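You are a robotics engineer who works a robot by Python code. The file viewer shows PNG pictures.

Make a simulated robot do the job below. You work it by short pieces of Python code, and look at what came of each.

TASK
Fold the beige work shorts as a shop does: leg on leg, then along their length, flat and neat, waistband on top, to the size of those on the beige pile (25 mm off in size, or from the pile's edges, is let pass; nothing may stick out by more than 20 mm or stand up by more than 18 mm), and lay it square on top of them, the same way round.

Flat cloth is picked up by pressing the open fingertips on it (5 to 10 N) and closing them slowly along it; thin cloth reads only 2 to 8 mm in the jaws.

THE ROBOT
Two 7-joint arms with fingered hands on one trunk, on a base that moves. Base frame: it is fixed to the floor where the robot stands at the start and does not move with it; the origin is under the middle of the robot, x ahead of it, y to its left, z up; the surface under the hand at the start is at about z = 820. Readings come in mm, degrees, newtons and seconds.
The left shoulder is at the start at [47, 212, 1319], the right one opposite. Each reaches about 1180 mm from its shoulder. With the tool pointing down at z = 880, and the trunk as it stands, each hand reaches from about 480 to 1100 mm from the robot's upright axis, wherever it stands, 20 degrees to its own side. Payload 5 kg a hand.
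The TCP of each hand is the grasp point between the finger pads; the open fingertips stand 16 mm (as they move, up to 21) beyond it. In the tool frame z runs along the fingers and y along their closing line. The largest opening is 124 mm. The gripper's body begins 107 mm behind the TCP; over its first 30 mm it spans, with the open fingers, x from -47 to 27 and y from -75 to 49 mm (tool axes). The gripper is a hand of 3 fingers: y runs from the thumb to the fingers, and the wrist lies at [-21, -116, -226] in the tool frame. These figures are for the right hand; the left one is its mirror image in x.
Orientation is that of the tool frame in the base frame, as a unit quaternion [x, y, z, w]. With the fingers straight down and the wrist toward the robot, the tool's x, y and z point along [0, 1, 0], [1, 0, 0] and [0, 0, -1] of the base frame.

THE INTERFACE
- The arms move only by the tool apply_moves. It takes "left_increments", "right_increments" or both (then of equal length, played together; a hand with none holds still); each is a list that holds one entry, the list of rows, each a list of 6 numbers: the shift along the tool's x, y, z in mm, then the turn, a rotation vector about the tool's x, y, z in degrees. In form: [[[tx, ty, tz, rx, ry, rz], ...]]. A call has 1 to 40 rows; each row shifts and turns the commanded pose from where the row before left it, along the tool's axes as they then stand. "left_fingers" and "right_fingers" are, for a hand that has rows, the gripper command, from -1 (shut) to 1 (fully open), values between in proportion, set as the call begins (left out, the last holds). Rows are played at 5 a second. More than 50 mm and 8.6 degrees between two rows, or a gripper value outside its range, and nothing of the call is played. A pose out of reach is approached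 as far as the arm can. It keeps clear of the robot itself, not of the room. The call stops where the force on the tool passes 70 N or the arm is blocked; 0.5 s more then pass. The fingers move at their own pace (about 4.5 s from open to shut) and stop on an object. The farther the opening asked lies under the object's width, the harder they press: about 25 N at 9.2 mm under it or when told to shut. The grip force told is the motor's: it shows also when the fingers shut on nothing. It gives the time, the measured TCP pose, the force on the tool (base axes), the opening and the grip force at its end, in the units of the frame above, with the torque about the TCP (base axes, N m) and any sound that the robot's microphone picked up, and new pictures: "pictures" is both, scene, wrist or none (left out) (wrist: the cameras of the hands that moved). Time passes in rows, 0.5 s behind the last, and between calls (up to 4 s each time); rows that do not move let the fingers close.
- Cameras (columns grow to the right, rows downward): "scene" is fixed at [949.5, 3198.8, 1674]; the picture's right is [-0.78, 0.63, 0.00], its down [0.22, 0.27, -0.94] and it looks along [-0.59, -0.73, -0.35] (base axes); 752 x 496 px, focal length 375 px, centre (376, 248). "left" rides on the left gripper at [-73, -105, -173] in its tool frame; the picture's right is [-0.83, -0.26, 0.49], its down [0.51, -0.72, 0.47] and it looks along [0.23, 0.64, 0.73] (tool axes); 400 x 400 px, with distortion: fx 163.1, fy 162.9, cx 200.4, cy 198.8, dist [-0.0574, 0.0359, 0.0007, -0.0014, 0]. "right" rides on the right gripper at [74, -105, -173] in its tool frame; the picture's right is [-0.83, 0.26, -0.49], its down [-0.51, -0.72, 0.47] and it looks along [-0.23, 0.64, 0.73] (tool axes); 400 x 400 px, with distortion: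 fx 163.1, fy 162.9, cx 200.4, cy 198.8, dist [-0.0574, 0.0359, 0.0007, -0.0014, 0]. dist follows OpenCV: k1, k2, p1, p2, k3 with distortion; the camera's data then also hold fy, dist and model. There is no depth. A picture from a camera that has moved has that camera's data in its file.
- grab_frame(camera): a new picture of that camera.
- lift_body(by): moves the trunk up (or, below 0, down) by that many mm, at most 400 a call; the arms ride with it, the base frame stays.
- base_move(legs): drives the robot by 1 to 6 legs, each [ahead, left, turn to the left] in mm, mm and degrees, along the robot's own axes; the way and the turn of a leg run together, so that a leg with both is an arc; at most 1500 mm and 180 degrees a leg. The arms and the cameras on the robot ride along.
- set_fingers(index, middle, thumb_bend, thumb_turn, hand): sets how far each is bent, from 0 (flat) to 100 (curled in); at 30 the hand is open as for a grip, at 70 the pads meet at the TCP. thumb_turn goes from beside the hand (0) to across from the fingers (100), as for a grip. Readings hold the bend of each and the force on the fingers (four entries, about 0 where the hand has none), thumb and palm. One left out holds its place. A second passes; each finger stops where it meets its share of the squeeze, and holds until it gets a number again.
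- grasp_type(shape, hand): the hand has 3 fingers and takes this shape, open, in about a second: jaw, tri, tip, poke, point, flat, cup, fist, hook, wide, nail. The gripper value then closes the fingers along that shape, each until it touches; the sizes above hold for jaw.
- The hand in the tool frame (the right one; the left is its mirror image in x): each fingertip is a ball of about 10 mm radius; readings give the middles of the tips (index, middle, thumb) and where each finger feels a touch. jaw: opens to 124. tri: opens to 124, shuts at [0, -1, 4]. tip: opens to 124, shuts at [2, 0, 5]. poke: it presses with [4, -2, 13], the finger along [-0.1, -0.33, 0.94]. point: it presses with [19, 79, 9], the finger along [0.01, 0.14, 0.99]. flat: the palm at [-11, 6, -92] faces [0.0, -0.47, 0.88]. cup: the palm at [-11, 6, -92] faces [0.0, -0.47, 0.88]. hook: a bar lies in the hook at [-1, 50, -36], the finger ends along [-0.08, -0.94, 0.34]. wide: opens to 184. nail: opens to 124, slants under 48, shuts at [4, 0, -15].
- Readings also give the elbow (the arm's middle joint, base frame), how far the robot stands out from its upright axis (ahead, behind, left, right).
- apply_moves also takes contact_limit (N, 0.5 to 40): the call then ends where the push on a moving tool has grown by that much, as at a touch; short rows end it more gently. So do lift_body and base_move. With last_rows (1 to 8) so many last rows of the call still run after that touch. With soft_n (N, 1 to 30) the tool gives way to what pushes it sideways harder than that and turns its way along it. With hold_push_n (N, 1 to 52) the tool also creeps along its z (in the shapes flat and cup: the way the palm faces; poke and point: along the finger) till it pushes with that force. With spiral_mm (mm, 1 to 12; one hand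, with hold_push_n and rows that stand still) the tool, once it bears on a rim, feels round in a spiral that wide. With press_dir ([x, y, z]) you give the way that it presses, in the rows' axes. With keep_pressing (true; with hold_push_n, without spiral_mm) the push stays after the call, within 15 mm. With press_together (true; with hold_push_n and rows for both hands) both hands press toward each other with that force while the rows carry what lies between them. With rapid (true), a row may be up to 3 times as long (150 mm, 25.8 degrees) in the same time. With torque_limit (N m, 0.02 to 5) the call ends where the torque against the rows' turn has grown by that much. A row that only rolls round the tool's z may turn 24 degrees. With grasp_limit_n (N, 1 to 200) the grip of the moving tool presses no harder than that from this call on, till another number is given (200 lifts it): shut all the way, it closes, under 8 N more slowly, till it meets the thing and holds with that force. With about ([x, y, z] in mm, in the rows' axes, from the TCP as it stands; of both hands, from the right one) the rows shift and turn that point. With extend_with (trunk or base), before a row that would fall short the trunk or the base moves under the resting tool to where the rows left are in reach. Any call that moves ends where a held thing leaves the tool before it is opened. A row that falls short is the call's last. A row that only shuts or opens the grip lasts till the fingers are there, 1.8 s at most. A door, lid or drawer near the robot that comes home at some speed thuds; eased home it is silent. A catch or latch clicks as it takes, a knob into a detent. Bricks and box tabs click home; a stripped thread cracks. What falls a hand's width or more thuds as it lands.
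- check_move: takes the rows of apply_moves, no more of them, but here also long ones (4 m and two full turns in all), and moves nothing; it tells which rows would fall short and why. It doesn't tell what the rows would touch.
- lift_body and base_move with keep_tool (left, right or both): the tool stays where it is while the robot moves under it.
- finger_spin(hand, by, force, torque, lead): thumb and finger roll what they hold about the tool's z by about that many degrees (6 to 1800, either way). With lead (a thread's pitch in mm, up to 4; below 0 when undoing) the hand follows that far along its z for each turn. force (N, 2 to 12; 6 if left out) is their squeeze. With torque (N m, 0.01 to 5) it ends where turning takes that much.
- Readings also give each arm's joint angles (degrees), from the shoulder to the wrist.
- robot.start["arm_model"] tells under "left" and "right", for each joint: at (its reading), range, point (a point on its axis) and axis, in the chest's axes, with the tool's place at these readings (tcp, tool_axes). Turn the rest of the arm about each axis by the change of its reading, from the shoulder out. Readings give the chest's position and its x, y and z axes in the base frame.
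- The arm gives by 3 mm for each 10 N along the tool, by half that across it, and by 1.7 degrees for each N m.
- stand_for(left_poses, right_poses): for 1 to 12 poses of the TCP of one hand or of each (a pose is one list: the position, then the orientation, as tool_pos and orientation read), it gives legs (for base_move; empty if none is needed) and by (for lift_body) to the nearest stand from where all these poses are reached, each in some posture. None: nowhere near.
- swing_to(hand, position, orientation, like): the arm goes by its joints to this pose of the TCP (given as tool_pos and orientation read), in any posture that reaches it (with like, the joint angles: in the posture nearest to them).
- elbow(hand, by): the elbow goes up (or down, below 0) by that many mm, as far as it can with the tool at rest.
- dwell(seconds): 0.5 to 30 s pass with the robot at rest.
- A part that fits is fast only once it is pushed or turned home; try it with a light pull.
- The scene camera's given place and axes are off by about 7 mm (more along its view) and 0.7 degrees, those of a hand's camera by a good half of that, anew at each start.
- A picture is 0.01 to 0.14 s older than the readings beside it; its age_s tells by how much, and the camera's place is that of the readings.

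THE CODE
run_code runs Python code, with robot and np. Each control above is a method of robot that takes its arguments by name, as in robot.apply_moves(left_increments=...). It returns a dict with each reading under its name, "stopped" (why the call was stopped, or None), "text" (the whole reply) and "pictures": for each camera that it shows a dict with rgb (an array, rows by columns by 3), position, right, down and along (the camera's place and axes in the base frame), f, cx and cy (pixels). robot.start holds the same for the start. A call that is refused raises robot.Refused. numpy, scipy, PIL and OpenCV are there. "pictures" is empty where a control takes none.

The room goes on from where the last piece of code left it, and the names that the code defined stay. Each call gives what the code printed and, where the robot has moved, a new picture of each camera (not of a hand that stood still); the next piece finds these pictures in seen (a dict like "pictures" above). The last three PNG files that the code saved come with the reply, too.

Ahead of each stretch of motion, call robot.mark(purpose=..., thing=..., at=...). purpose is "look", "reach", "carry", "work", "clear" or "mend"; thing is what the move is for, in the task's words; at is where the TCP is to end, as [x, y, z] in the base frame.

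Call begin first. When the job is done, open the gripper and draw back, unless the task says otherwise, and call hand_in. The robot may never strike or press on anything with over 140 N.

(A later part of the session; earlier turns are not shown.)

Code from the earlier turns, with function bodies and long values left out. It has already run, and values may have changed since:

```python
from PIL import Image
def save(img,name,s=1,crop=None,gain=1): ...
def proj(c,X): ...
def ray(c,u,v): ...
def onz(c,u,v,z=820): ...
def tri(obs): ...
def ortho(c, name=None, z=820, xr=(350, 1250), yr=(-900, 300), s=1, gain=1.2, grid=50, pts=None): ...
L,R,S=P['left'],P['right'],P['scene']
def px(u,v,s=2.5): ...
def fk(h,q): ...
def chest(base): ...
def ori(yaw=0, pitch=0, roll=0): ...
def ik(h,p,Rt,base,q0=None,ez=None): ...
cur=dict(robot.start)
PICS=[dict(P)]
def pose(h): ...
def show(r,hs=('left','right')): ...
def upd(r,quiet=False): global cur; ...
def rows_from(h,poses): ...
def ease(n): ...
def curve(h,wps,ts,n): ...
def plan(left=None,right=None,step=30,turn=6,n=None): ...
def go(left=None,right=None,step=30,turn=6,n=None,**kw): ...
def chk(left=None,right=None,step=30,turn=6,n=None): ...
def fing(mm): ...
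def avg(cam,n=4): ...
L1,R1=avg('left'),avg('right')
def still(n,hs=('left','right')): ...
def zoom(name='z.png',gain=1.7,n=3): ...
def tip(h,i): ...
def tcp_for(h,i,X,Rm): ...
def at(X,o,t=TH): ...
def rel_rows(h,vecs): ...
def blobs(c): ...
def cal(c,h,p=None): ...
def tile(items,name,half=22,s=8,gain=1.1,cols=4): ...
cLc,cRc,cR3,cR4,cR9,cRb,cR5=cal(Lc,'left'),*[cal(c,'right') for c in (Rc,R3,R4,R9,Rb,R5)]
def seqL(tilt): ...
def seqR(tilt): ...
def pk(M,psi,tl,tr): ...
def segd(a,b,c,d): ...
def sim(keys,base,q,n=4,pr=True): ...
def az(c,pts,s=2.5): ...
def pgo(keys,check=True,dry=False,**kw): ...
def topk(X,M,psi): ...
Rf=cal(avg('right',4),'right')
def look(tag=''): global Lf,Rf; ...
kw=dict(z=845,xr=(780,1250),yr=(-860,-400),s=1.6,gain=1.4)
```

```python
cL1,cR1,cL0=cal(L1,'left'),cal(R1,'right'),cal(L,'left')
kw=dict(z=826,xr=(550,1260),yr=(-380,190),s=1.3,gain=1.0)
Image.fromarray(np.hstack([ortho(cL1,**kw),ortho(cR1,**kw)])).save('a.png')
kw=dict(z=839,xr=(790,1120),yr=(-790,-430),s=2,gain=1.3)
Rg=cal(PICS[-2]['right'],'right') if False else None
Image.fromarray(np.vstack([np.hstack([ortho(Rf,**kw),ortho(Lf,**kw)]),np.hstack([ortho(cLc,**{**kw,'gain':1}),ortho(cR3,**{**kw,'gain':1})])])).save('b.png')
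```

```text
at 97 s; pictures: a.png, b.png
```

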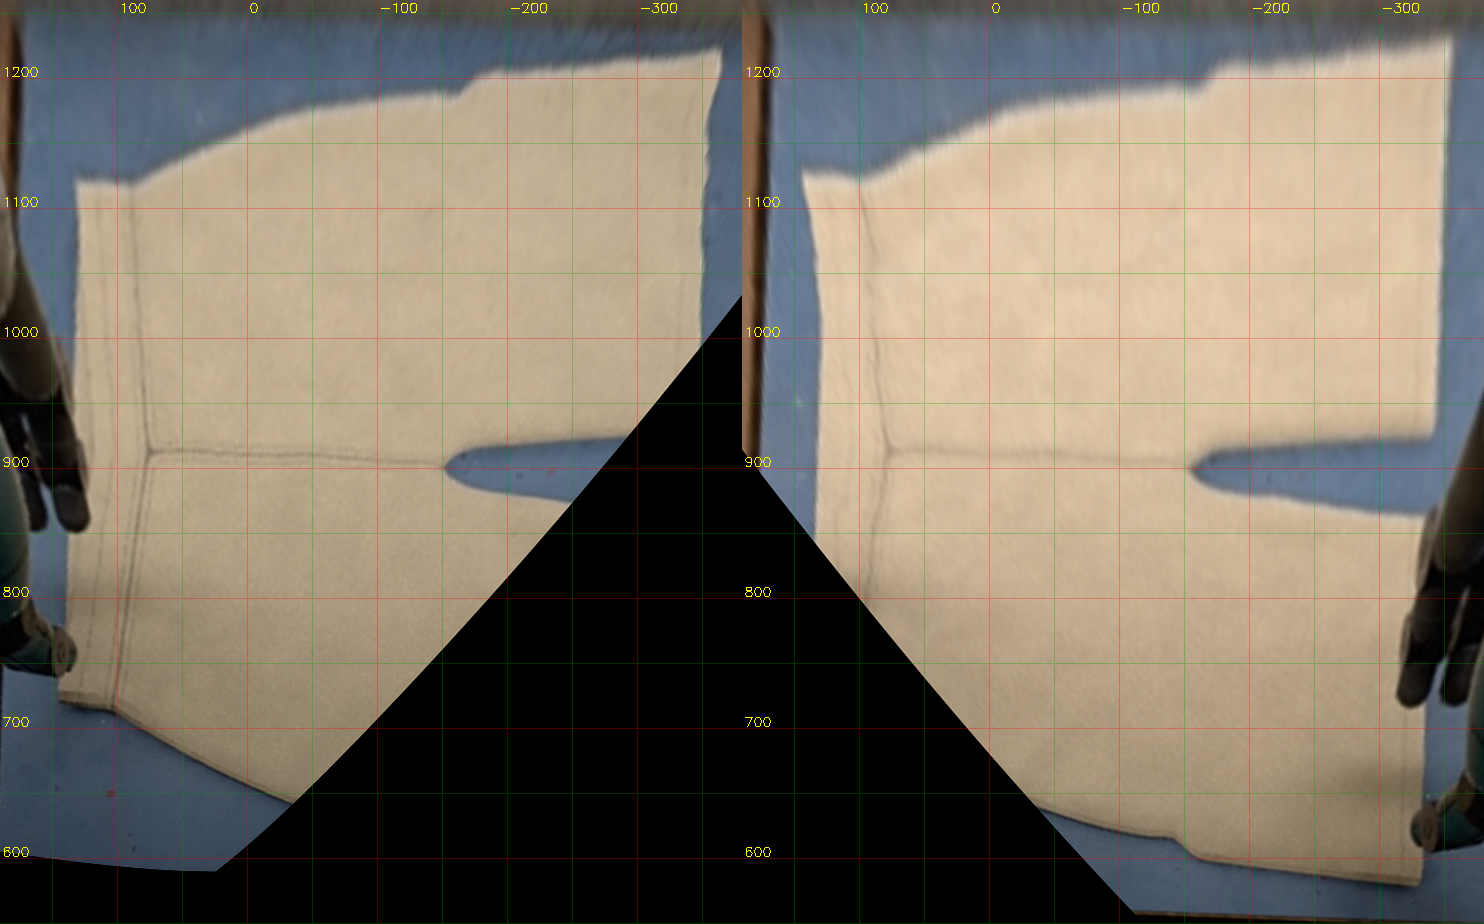

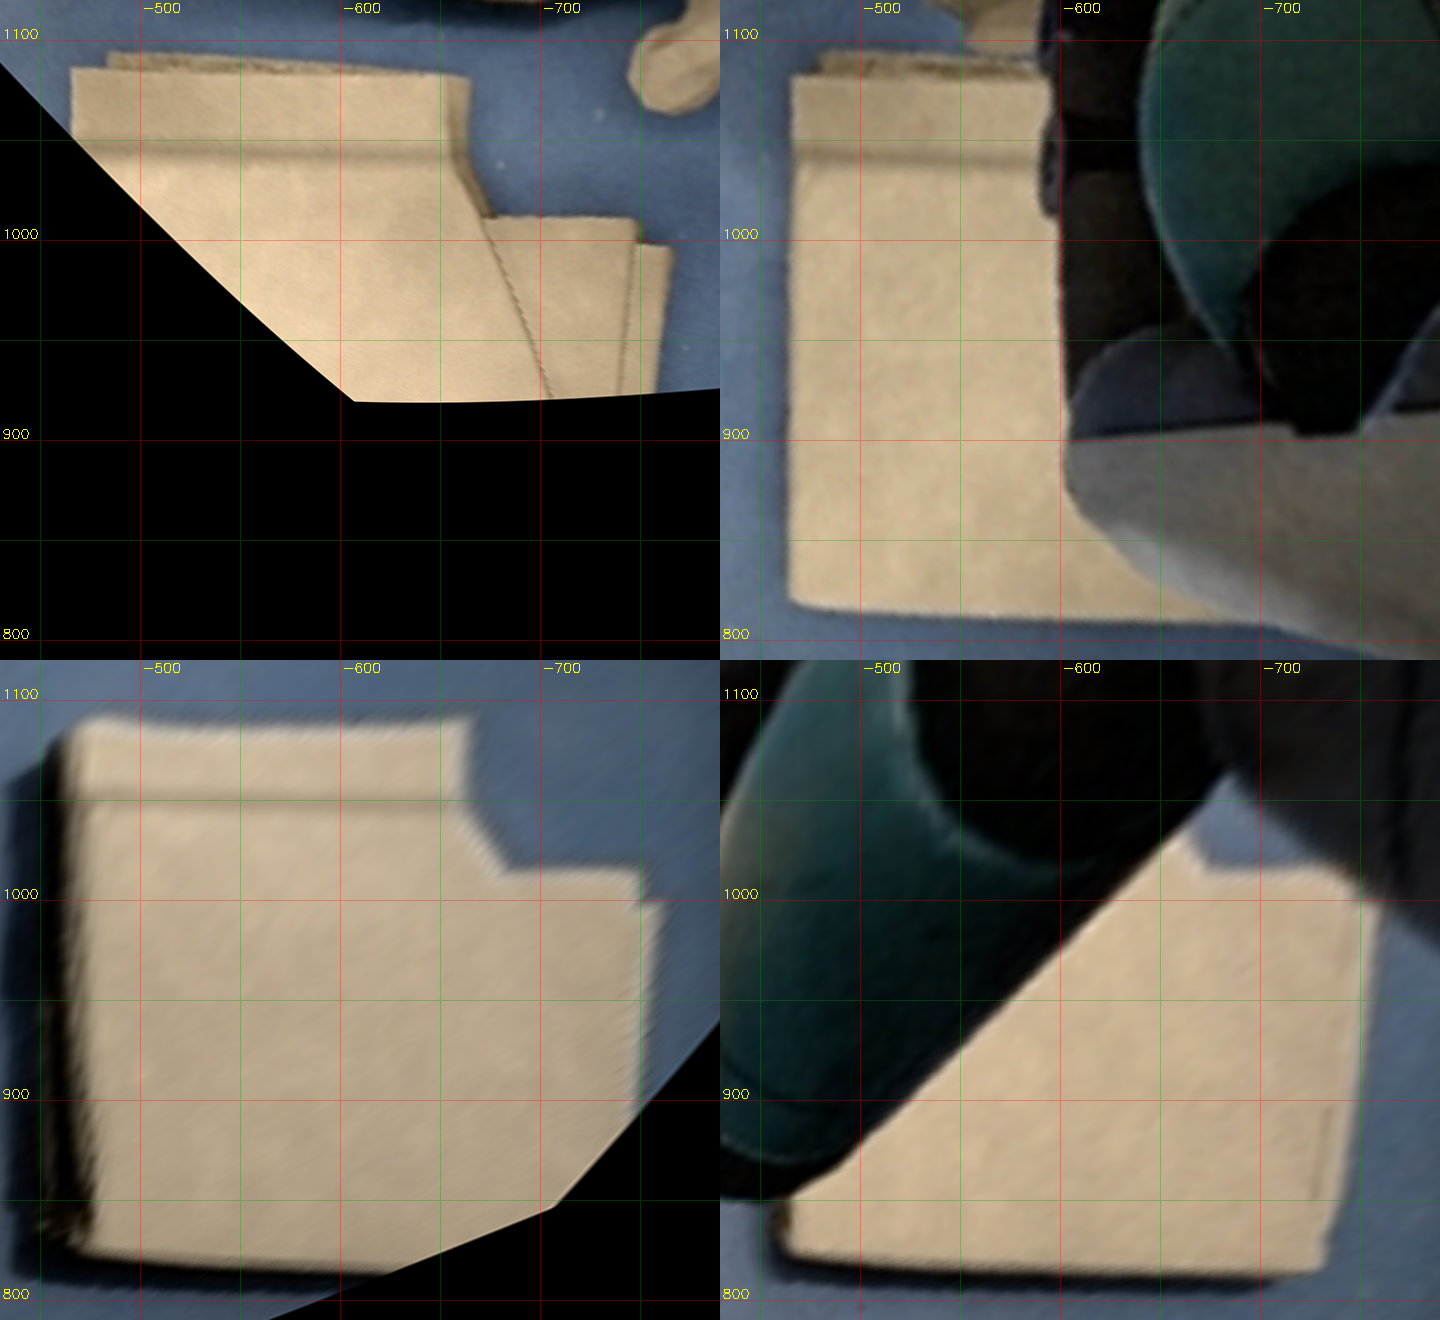

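```python
HS=87.6
robot.mark(purpose='carry',thing='lay the folded shorts on the beige pile',at=[835,-677,866])
pgo([(1108,-626,1080,-90,40,6),(1056,-624,1026,-90,40,6)],step=12,turn=3)
look()
save(Lf['rgb'],'l.png',2.5,gain=1.6)
```

```text
t 99.8 stopped None base [277.9, -76.2, -31.3] out [1050.0, 260.0, 340.0, 370.0]
  left [1049.0, -534.6, 1025.3] F [-0.3, -2.4, -0.9] open 0.0 grip 25.0 ff [0.1, 0.0, 0.0, 0.1, 0.1, 0.0] elb [854.7, -133.0, 1262.2] q [101.0, 8.8, -80.8, 55.3, 75.9, -91.2, -103.4]
  right [1052.7, -710.5, 1027.3] F [0.4, 2.3, -0.5] open 6.4 grip 24.5 ff [0.0, 0.0, 0.0, 0.0, 0.0, 0.0] elb [526.8, -569.0, 1098.9] q [76.7, 11.1, -18.4, 58.5, 38.1, -72.3, -20.0]
at 100 s; pictures: scene, right, left, r.png, s.png, l.png
```

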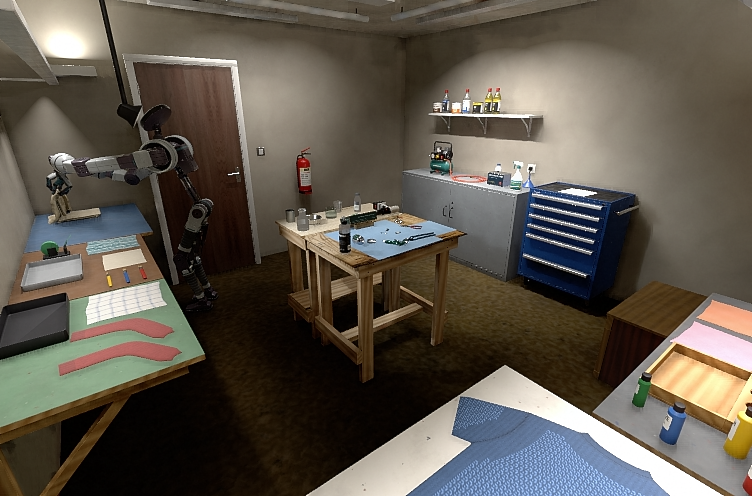

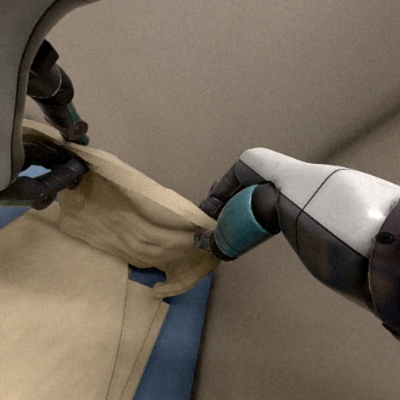

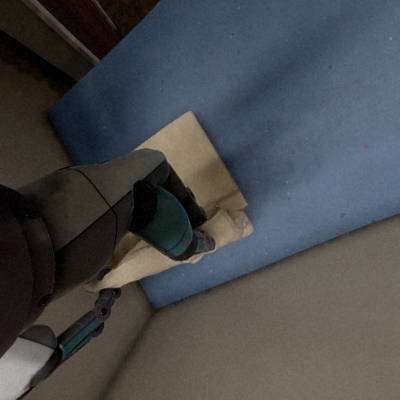

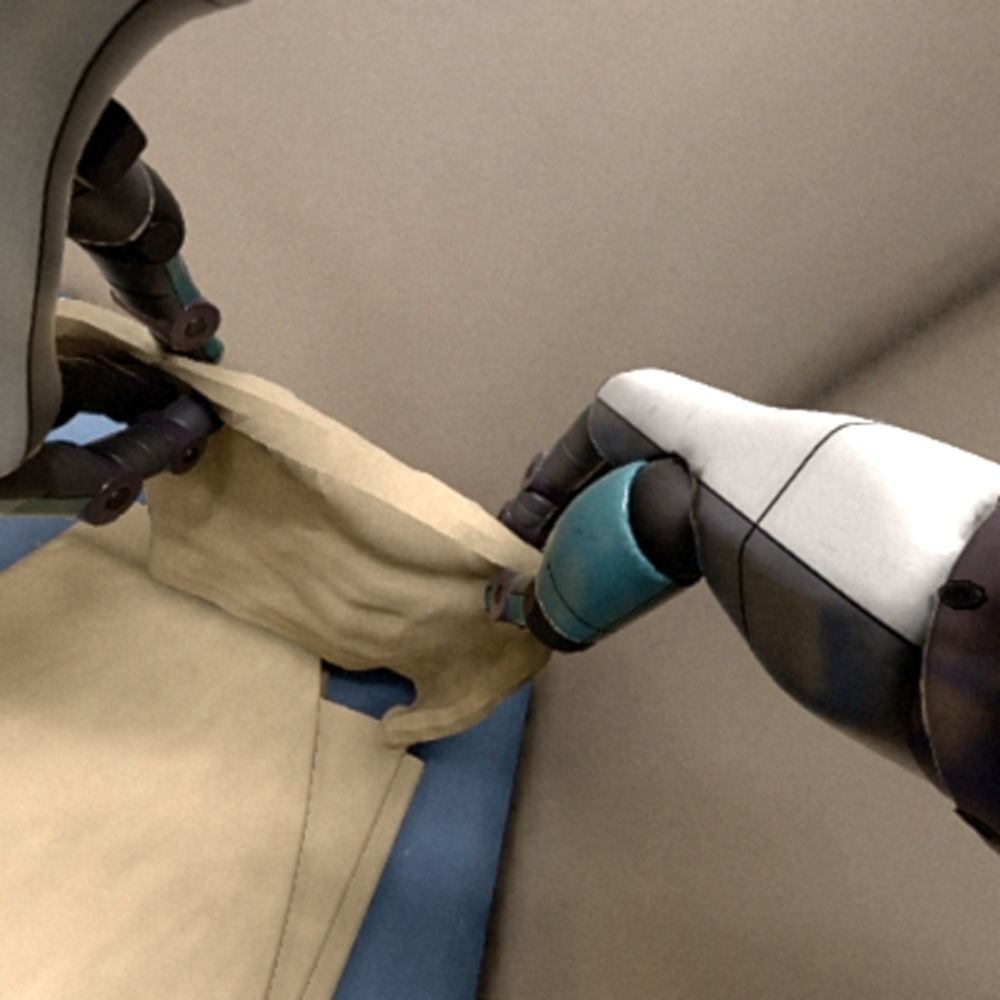

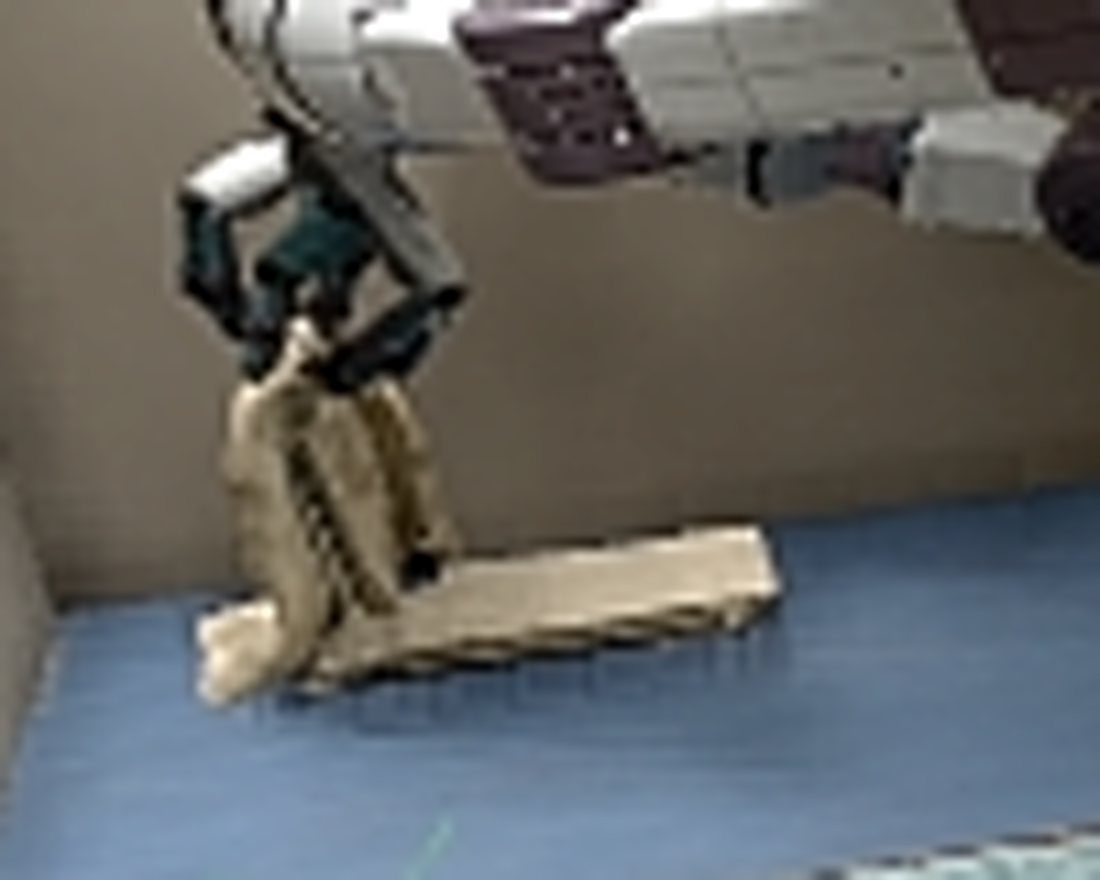

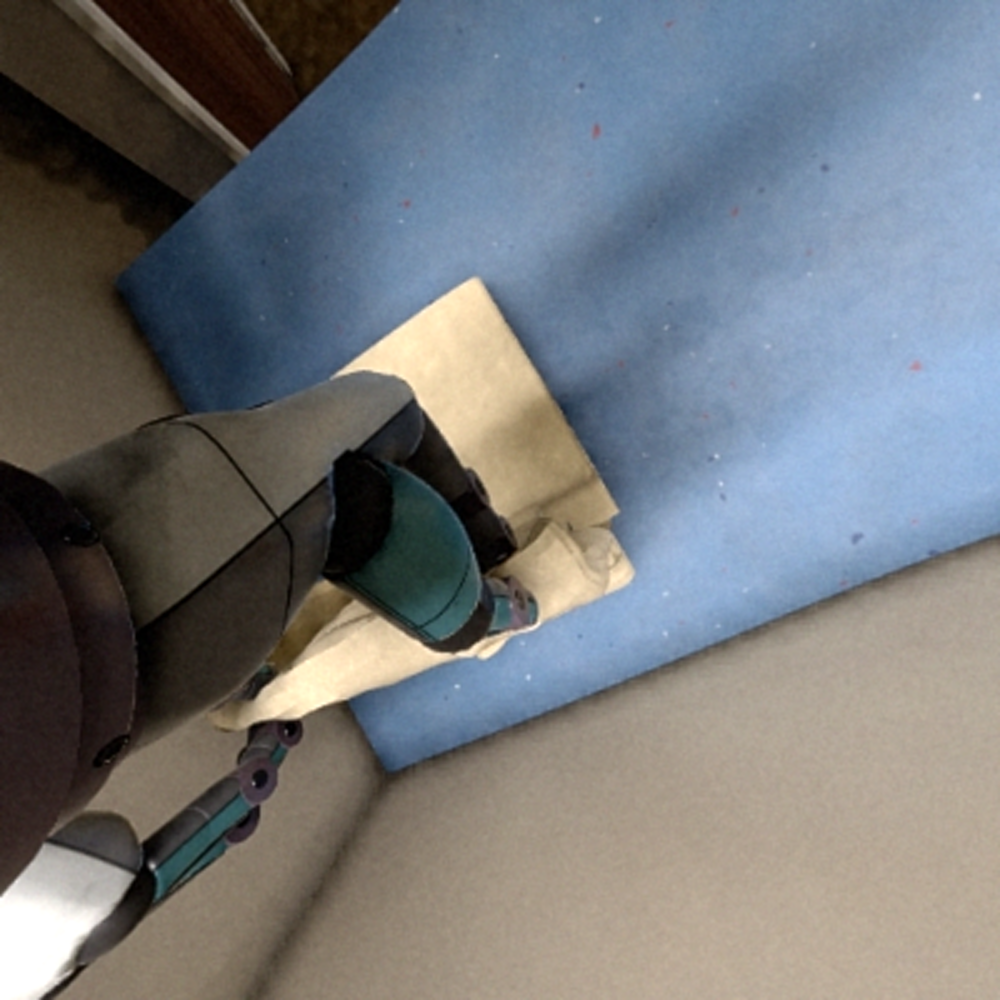

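```python
pgo([(1040,-604,1016,-90,40,6),(1008,-582,1004,-90,40,7)],step=9,turn=3)
look()
save(Rf['rgb'],'r2.png',6,(60,190,260,340),gain=1.5)
```

```text
t 102.5 stopped None base [277.9, -76.2, -31.3] out [990.0, 260.0, 400.0, 390.0]
  left [998.7, -491.4, 1002.4] F [0.3, -3.2, -1.3] open 0.0 grip 25.7 ff [0.0, 0.1, 0.0, 0.0, 0.0, 0.0] elb [875.9, -74.9, 1240.9] q [98.3, 16.1, -81.7, 71.9, 75.9, -91.9, -94.3]
  right [1004.7, -667.6, 1005.8] F [0.3, 2.6, -0.6] open 6.4 grip 24.9 ff [0.0, 0.0, 0.0, 0.1, 0.0, 0.0] elb [476.9, -563.0, 1035.0] q [67.1, 13.6, -18.1, 74.9, 36.9, -75.4, -14.6]
at 104 s; pictures: scene, right, left, r.png, s.png, r2.png
```

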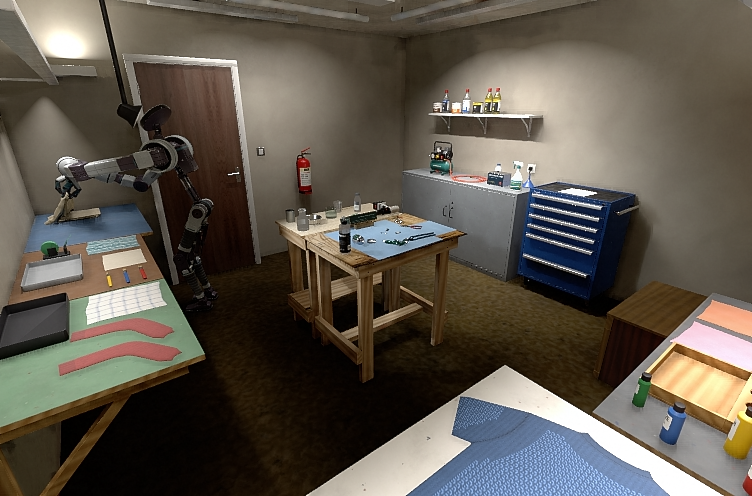

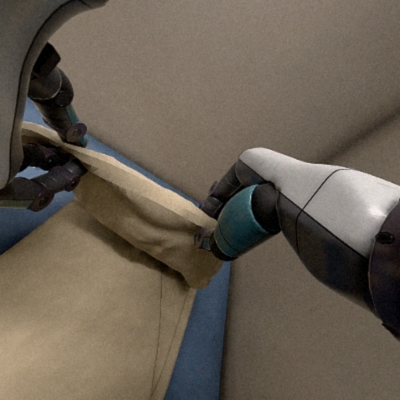

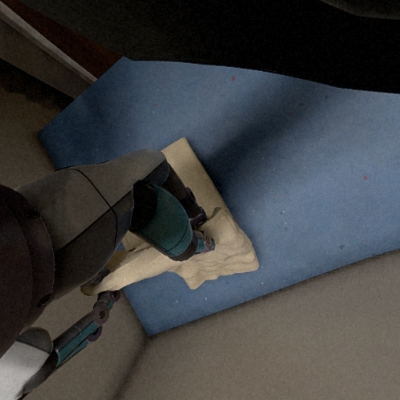

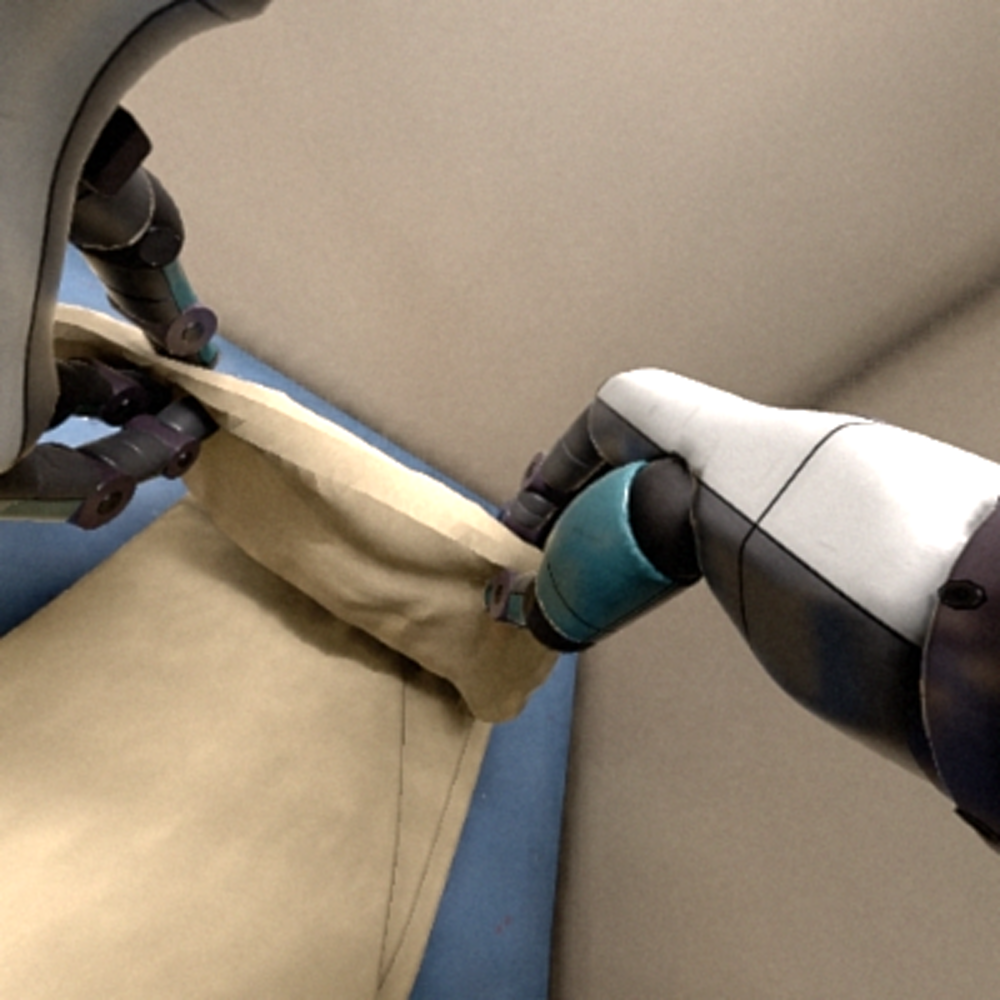

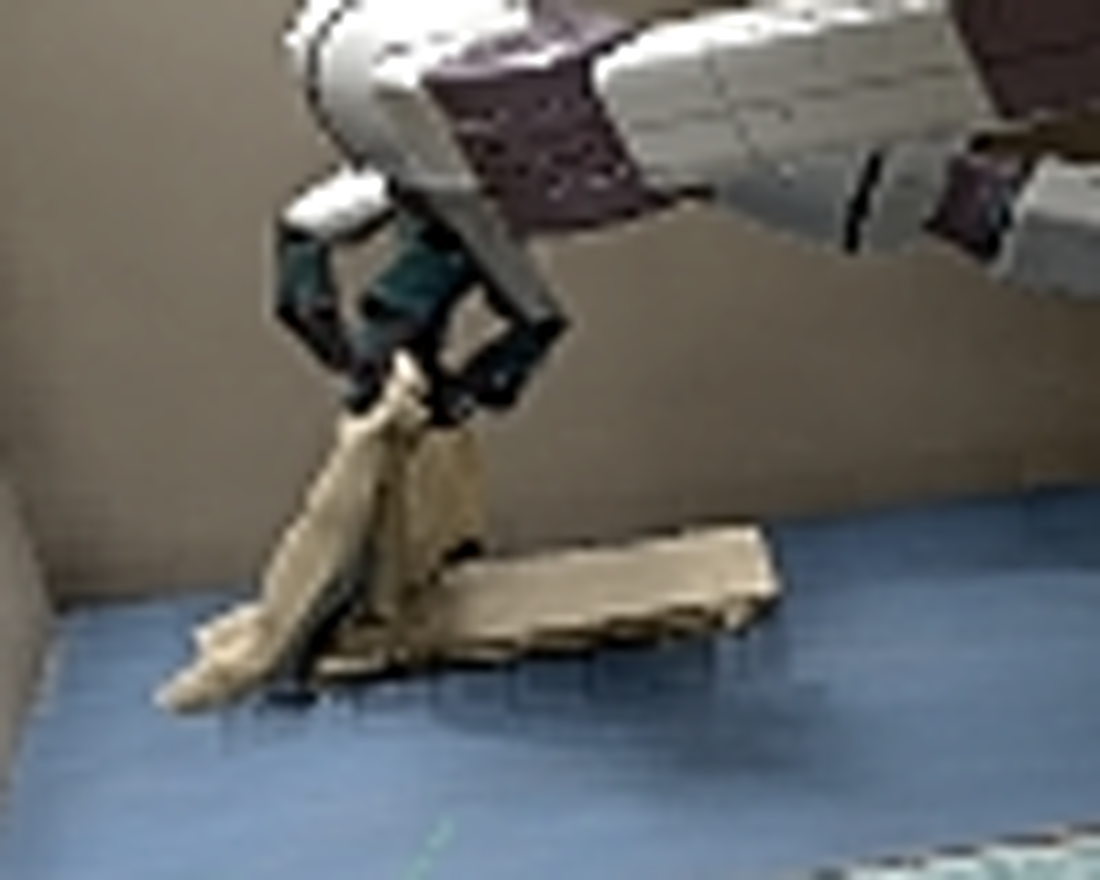

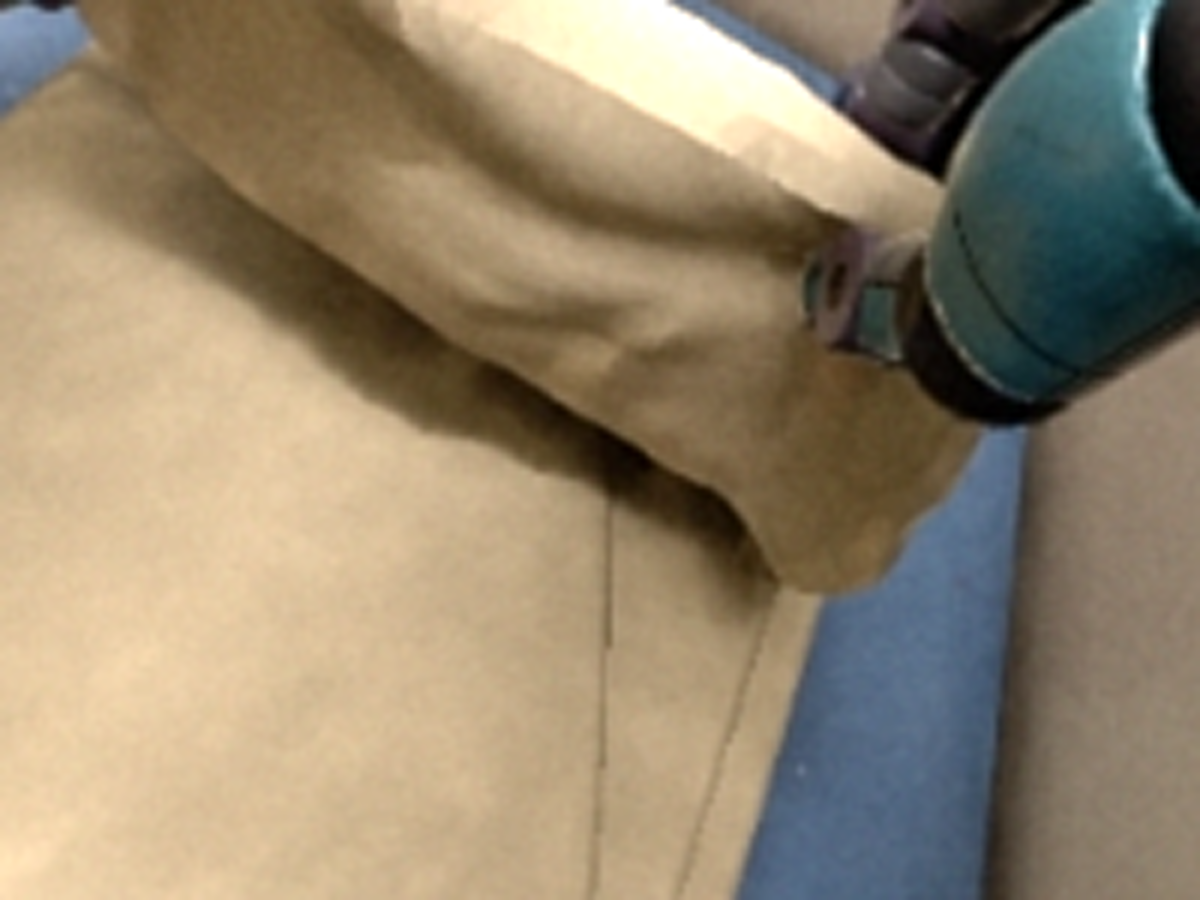

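```python
kw=dict(z=835,xr=(780,1250),yr=(-860,-380),s=1.5,gain=1.4)
a=ortho(Lf,**kw)
pgo([(950,-585,962,-90,41,14),(885,-588,905,-90,42,24)],step=11,turn=2.5)
look()
Image.fromarray(np.hstack([a,ortho(Lf,**{**kw,'z':848})])).save('o.png')
```

```text
t 107.2 stopped None base [277.9, -76.2, -31.3] out [880.0, 260.0, 370.0, 460.0]
  left [875.0, -500.4, 903.1] F [1.0, -1.7, -0.4] open 0.0 grip 25.5 ff [0.0, 0.1, 0.1, 0.0, 0.0, 0.1] elb [859.8, -82.9, 1183.9] q [92.0, 14.3, -87.5, 84.0, 69.2, -87.6, -78.6]
  right [881.5, -674.9, 906.0] F [0.7, 1.9, -1.1] open 6.4 grip 24.8 ff [0.0, 0.0, 0.0, 0.0, 0.0, 0.0] elb [300.1, -531.0, 918.2] q [41.3, 20.9, -7.9, 94.6, 46.7, -56.5, -23.4]
at 114 s; pictures: scene, right, left, r.png, s.png, o.png
```

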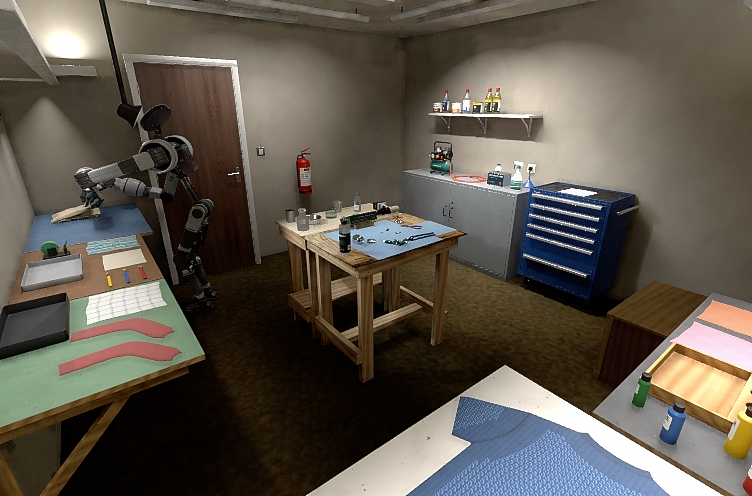

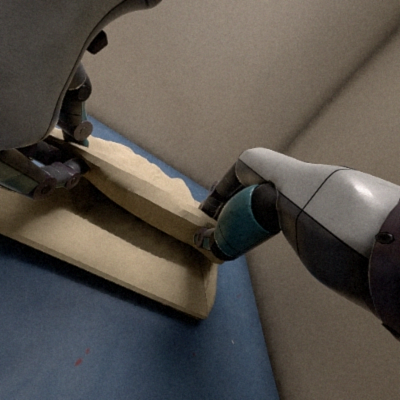

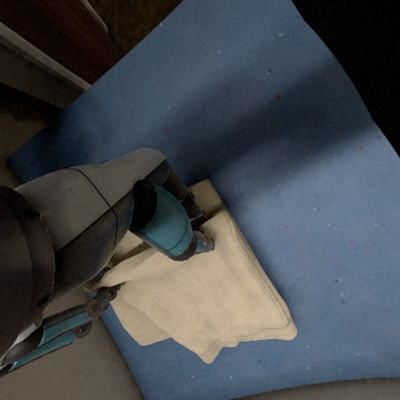

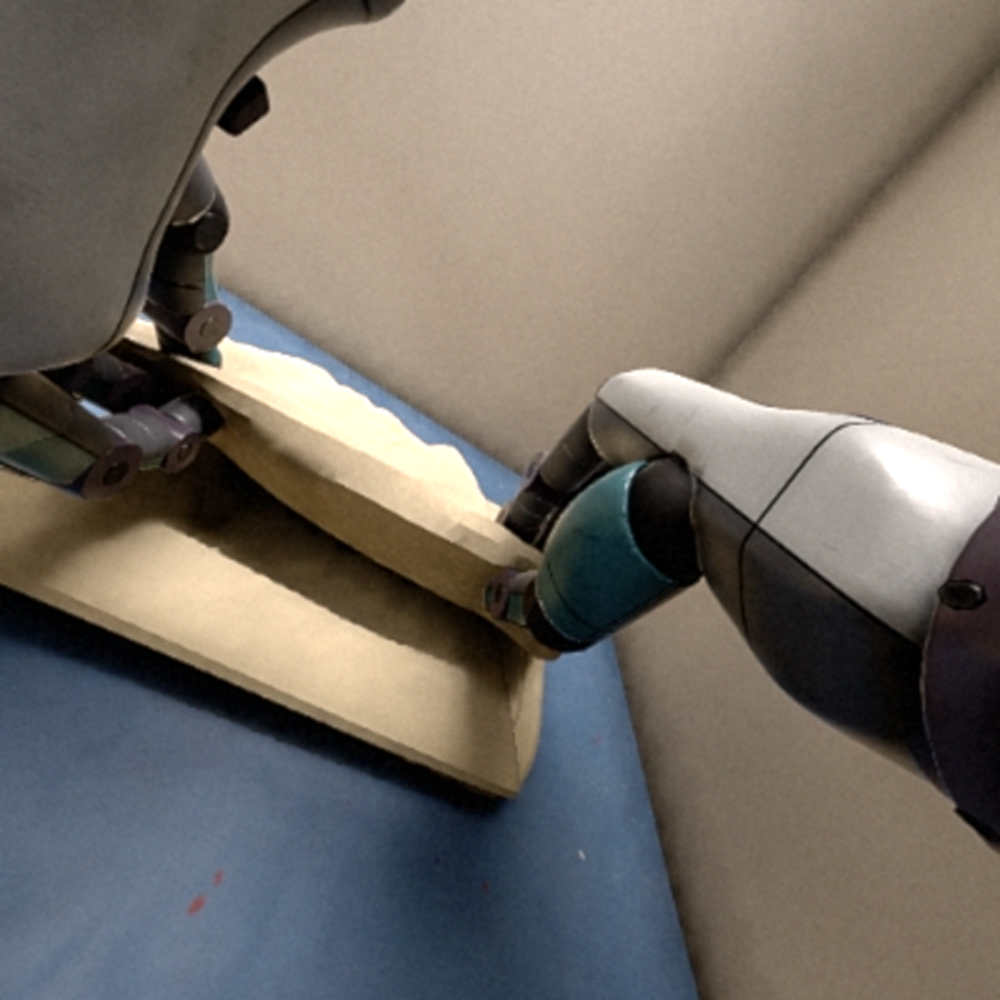

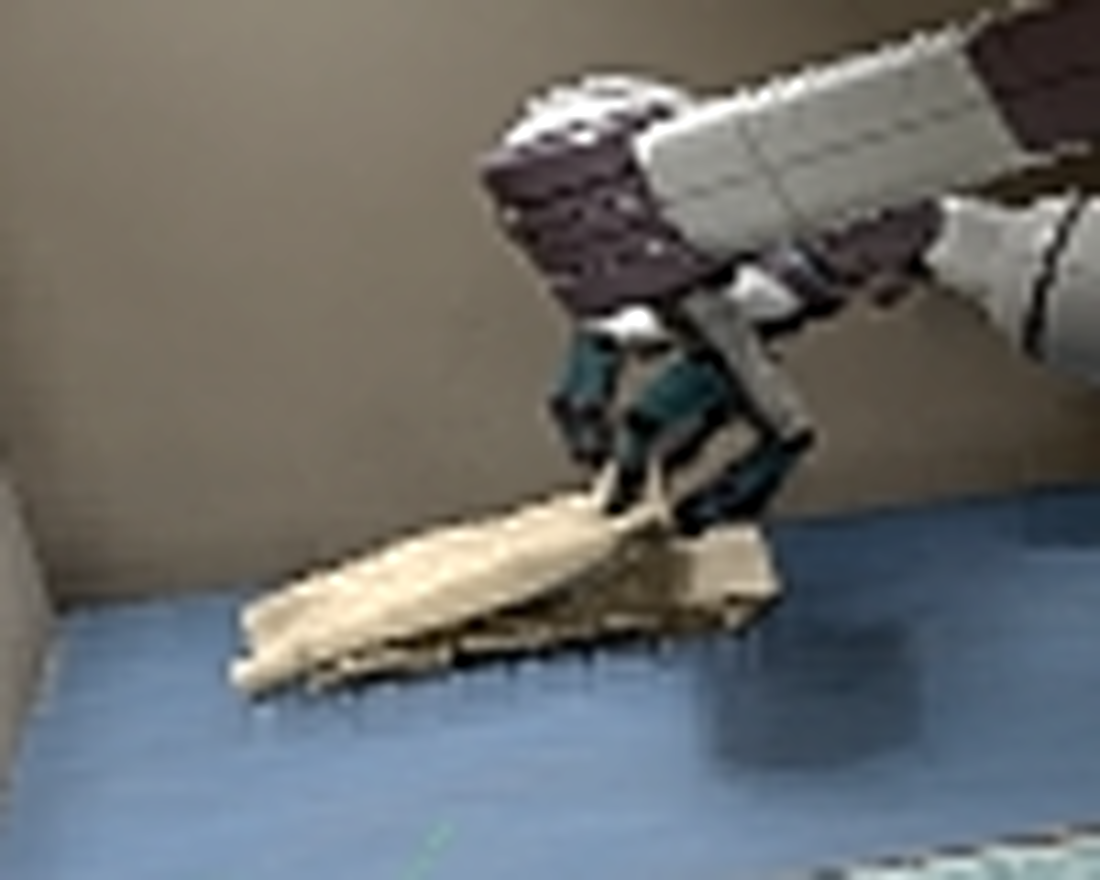

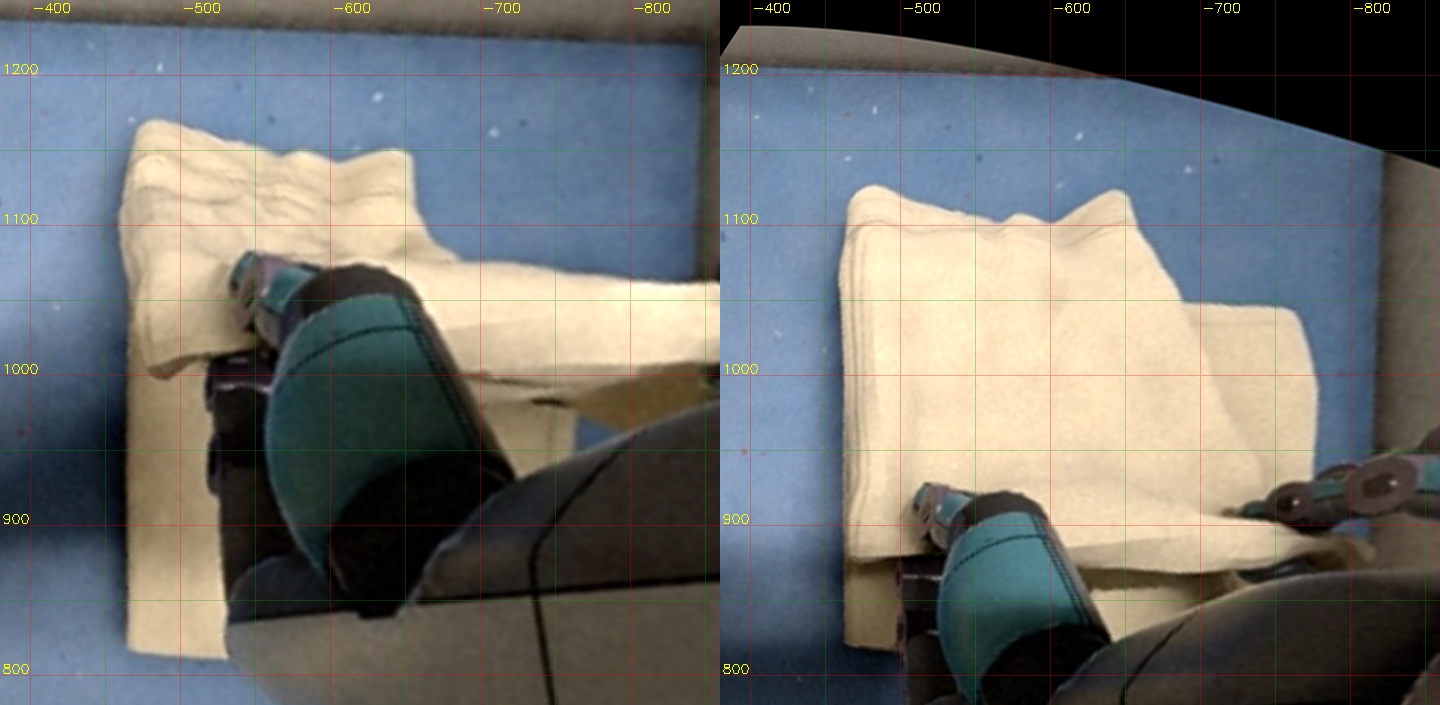

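```python
pgo([(860,-585,880,-90,44,25),(845,-584,865,-90,46,26)],step=8,turn=2.5)
look()
kw=dict(z=850,xr=(760,1160),yr=(-820,-400),s=2.2,gain=1.3)
ortho(Lf,'o.png',**kw); print(Lf['position'])
print([tip(h,i).round(1) for h in ('left','right') for i in range(3)])
```

```text
t 120.5 stopped None base [277.9, -76.2, -31.3] out [840.0, 260.0, 360.0, 480.0]
  left [836.0, -494.2, 863.4] F [1.2, -3.2, 0.6] open 0.0 grip 24.8 ff [0.0, 0.0, 0.0, 0.1, 0.1, 0.0] elb [850.0, -85.8, 1159.8] q [89.2, 13.4, -90.8, 88.0, 62.9, -86.6, -72.6]
  right [843.1, -669.4, 867.5] F [2.1, 2.5, 2.2] open 6.4 grip 25.2 ff [0.1, 0.0, 0.1, 0.1, 0.0, 0.0] elb [249.9, -515.9, 901.1] q [34.3, 22.3, -6.0, 97.0, 50.7, -51.1, -27.5]
[ 787.49010806 -422.55289813 1066.79576023]
[array([ 837.1, -487. ,  857.2]), array([ 837.1, -508.1,  858.7]), array([ 854.1, -490.8,  874.4]), array([ 857.5, -661.6,  868.1]), array([ 857.1, -684.2,  868.8]), array([ 834.9, -669.6,  861.1])]
at 121 s; pictures: scene, right, left, r.png, s.png, o.png
```

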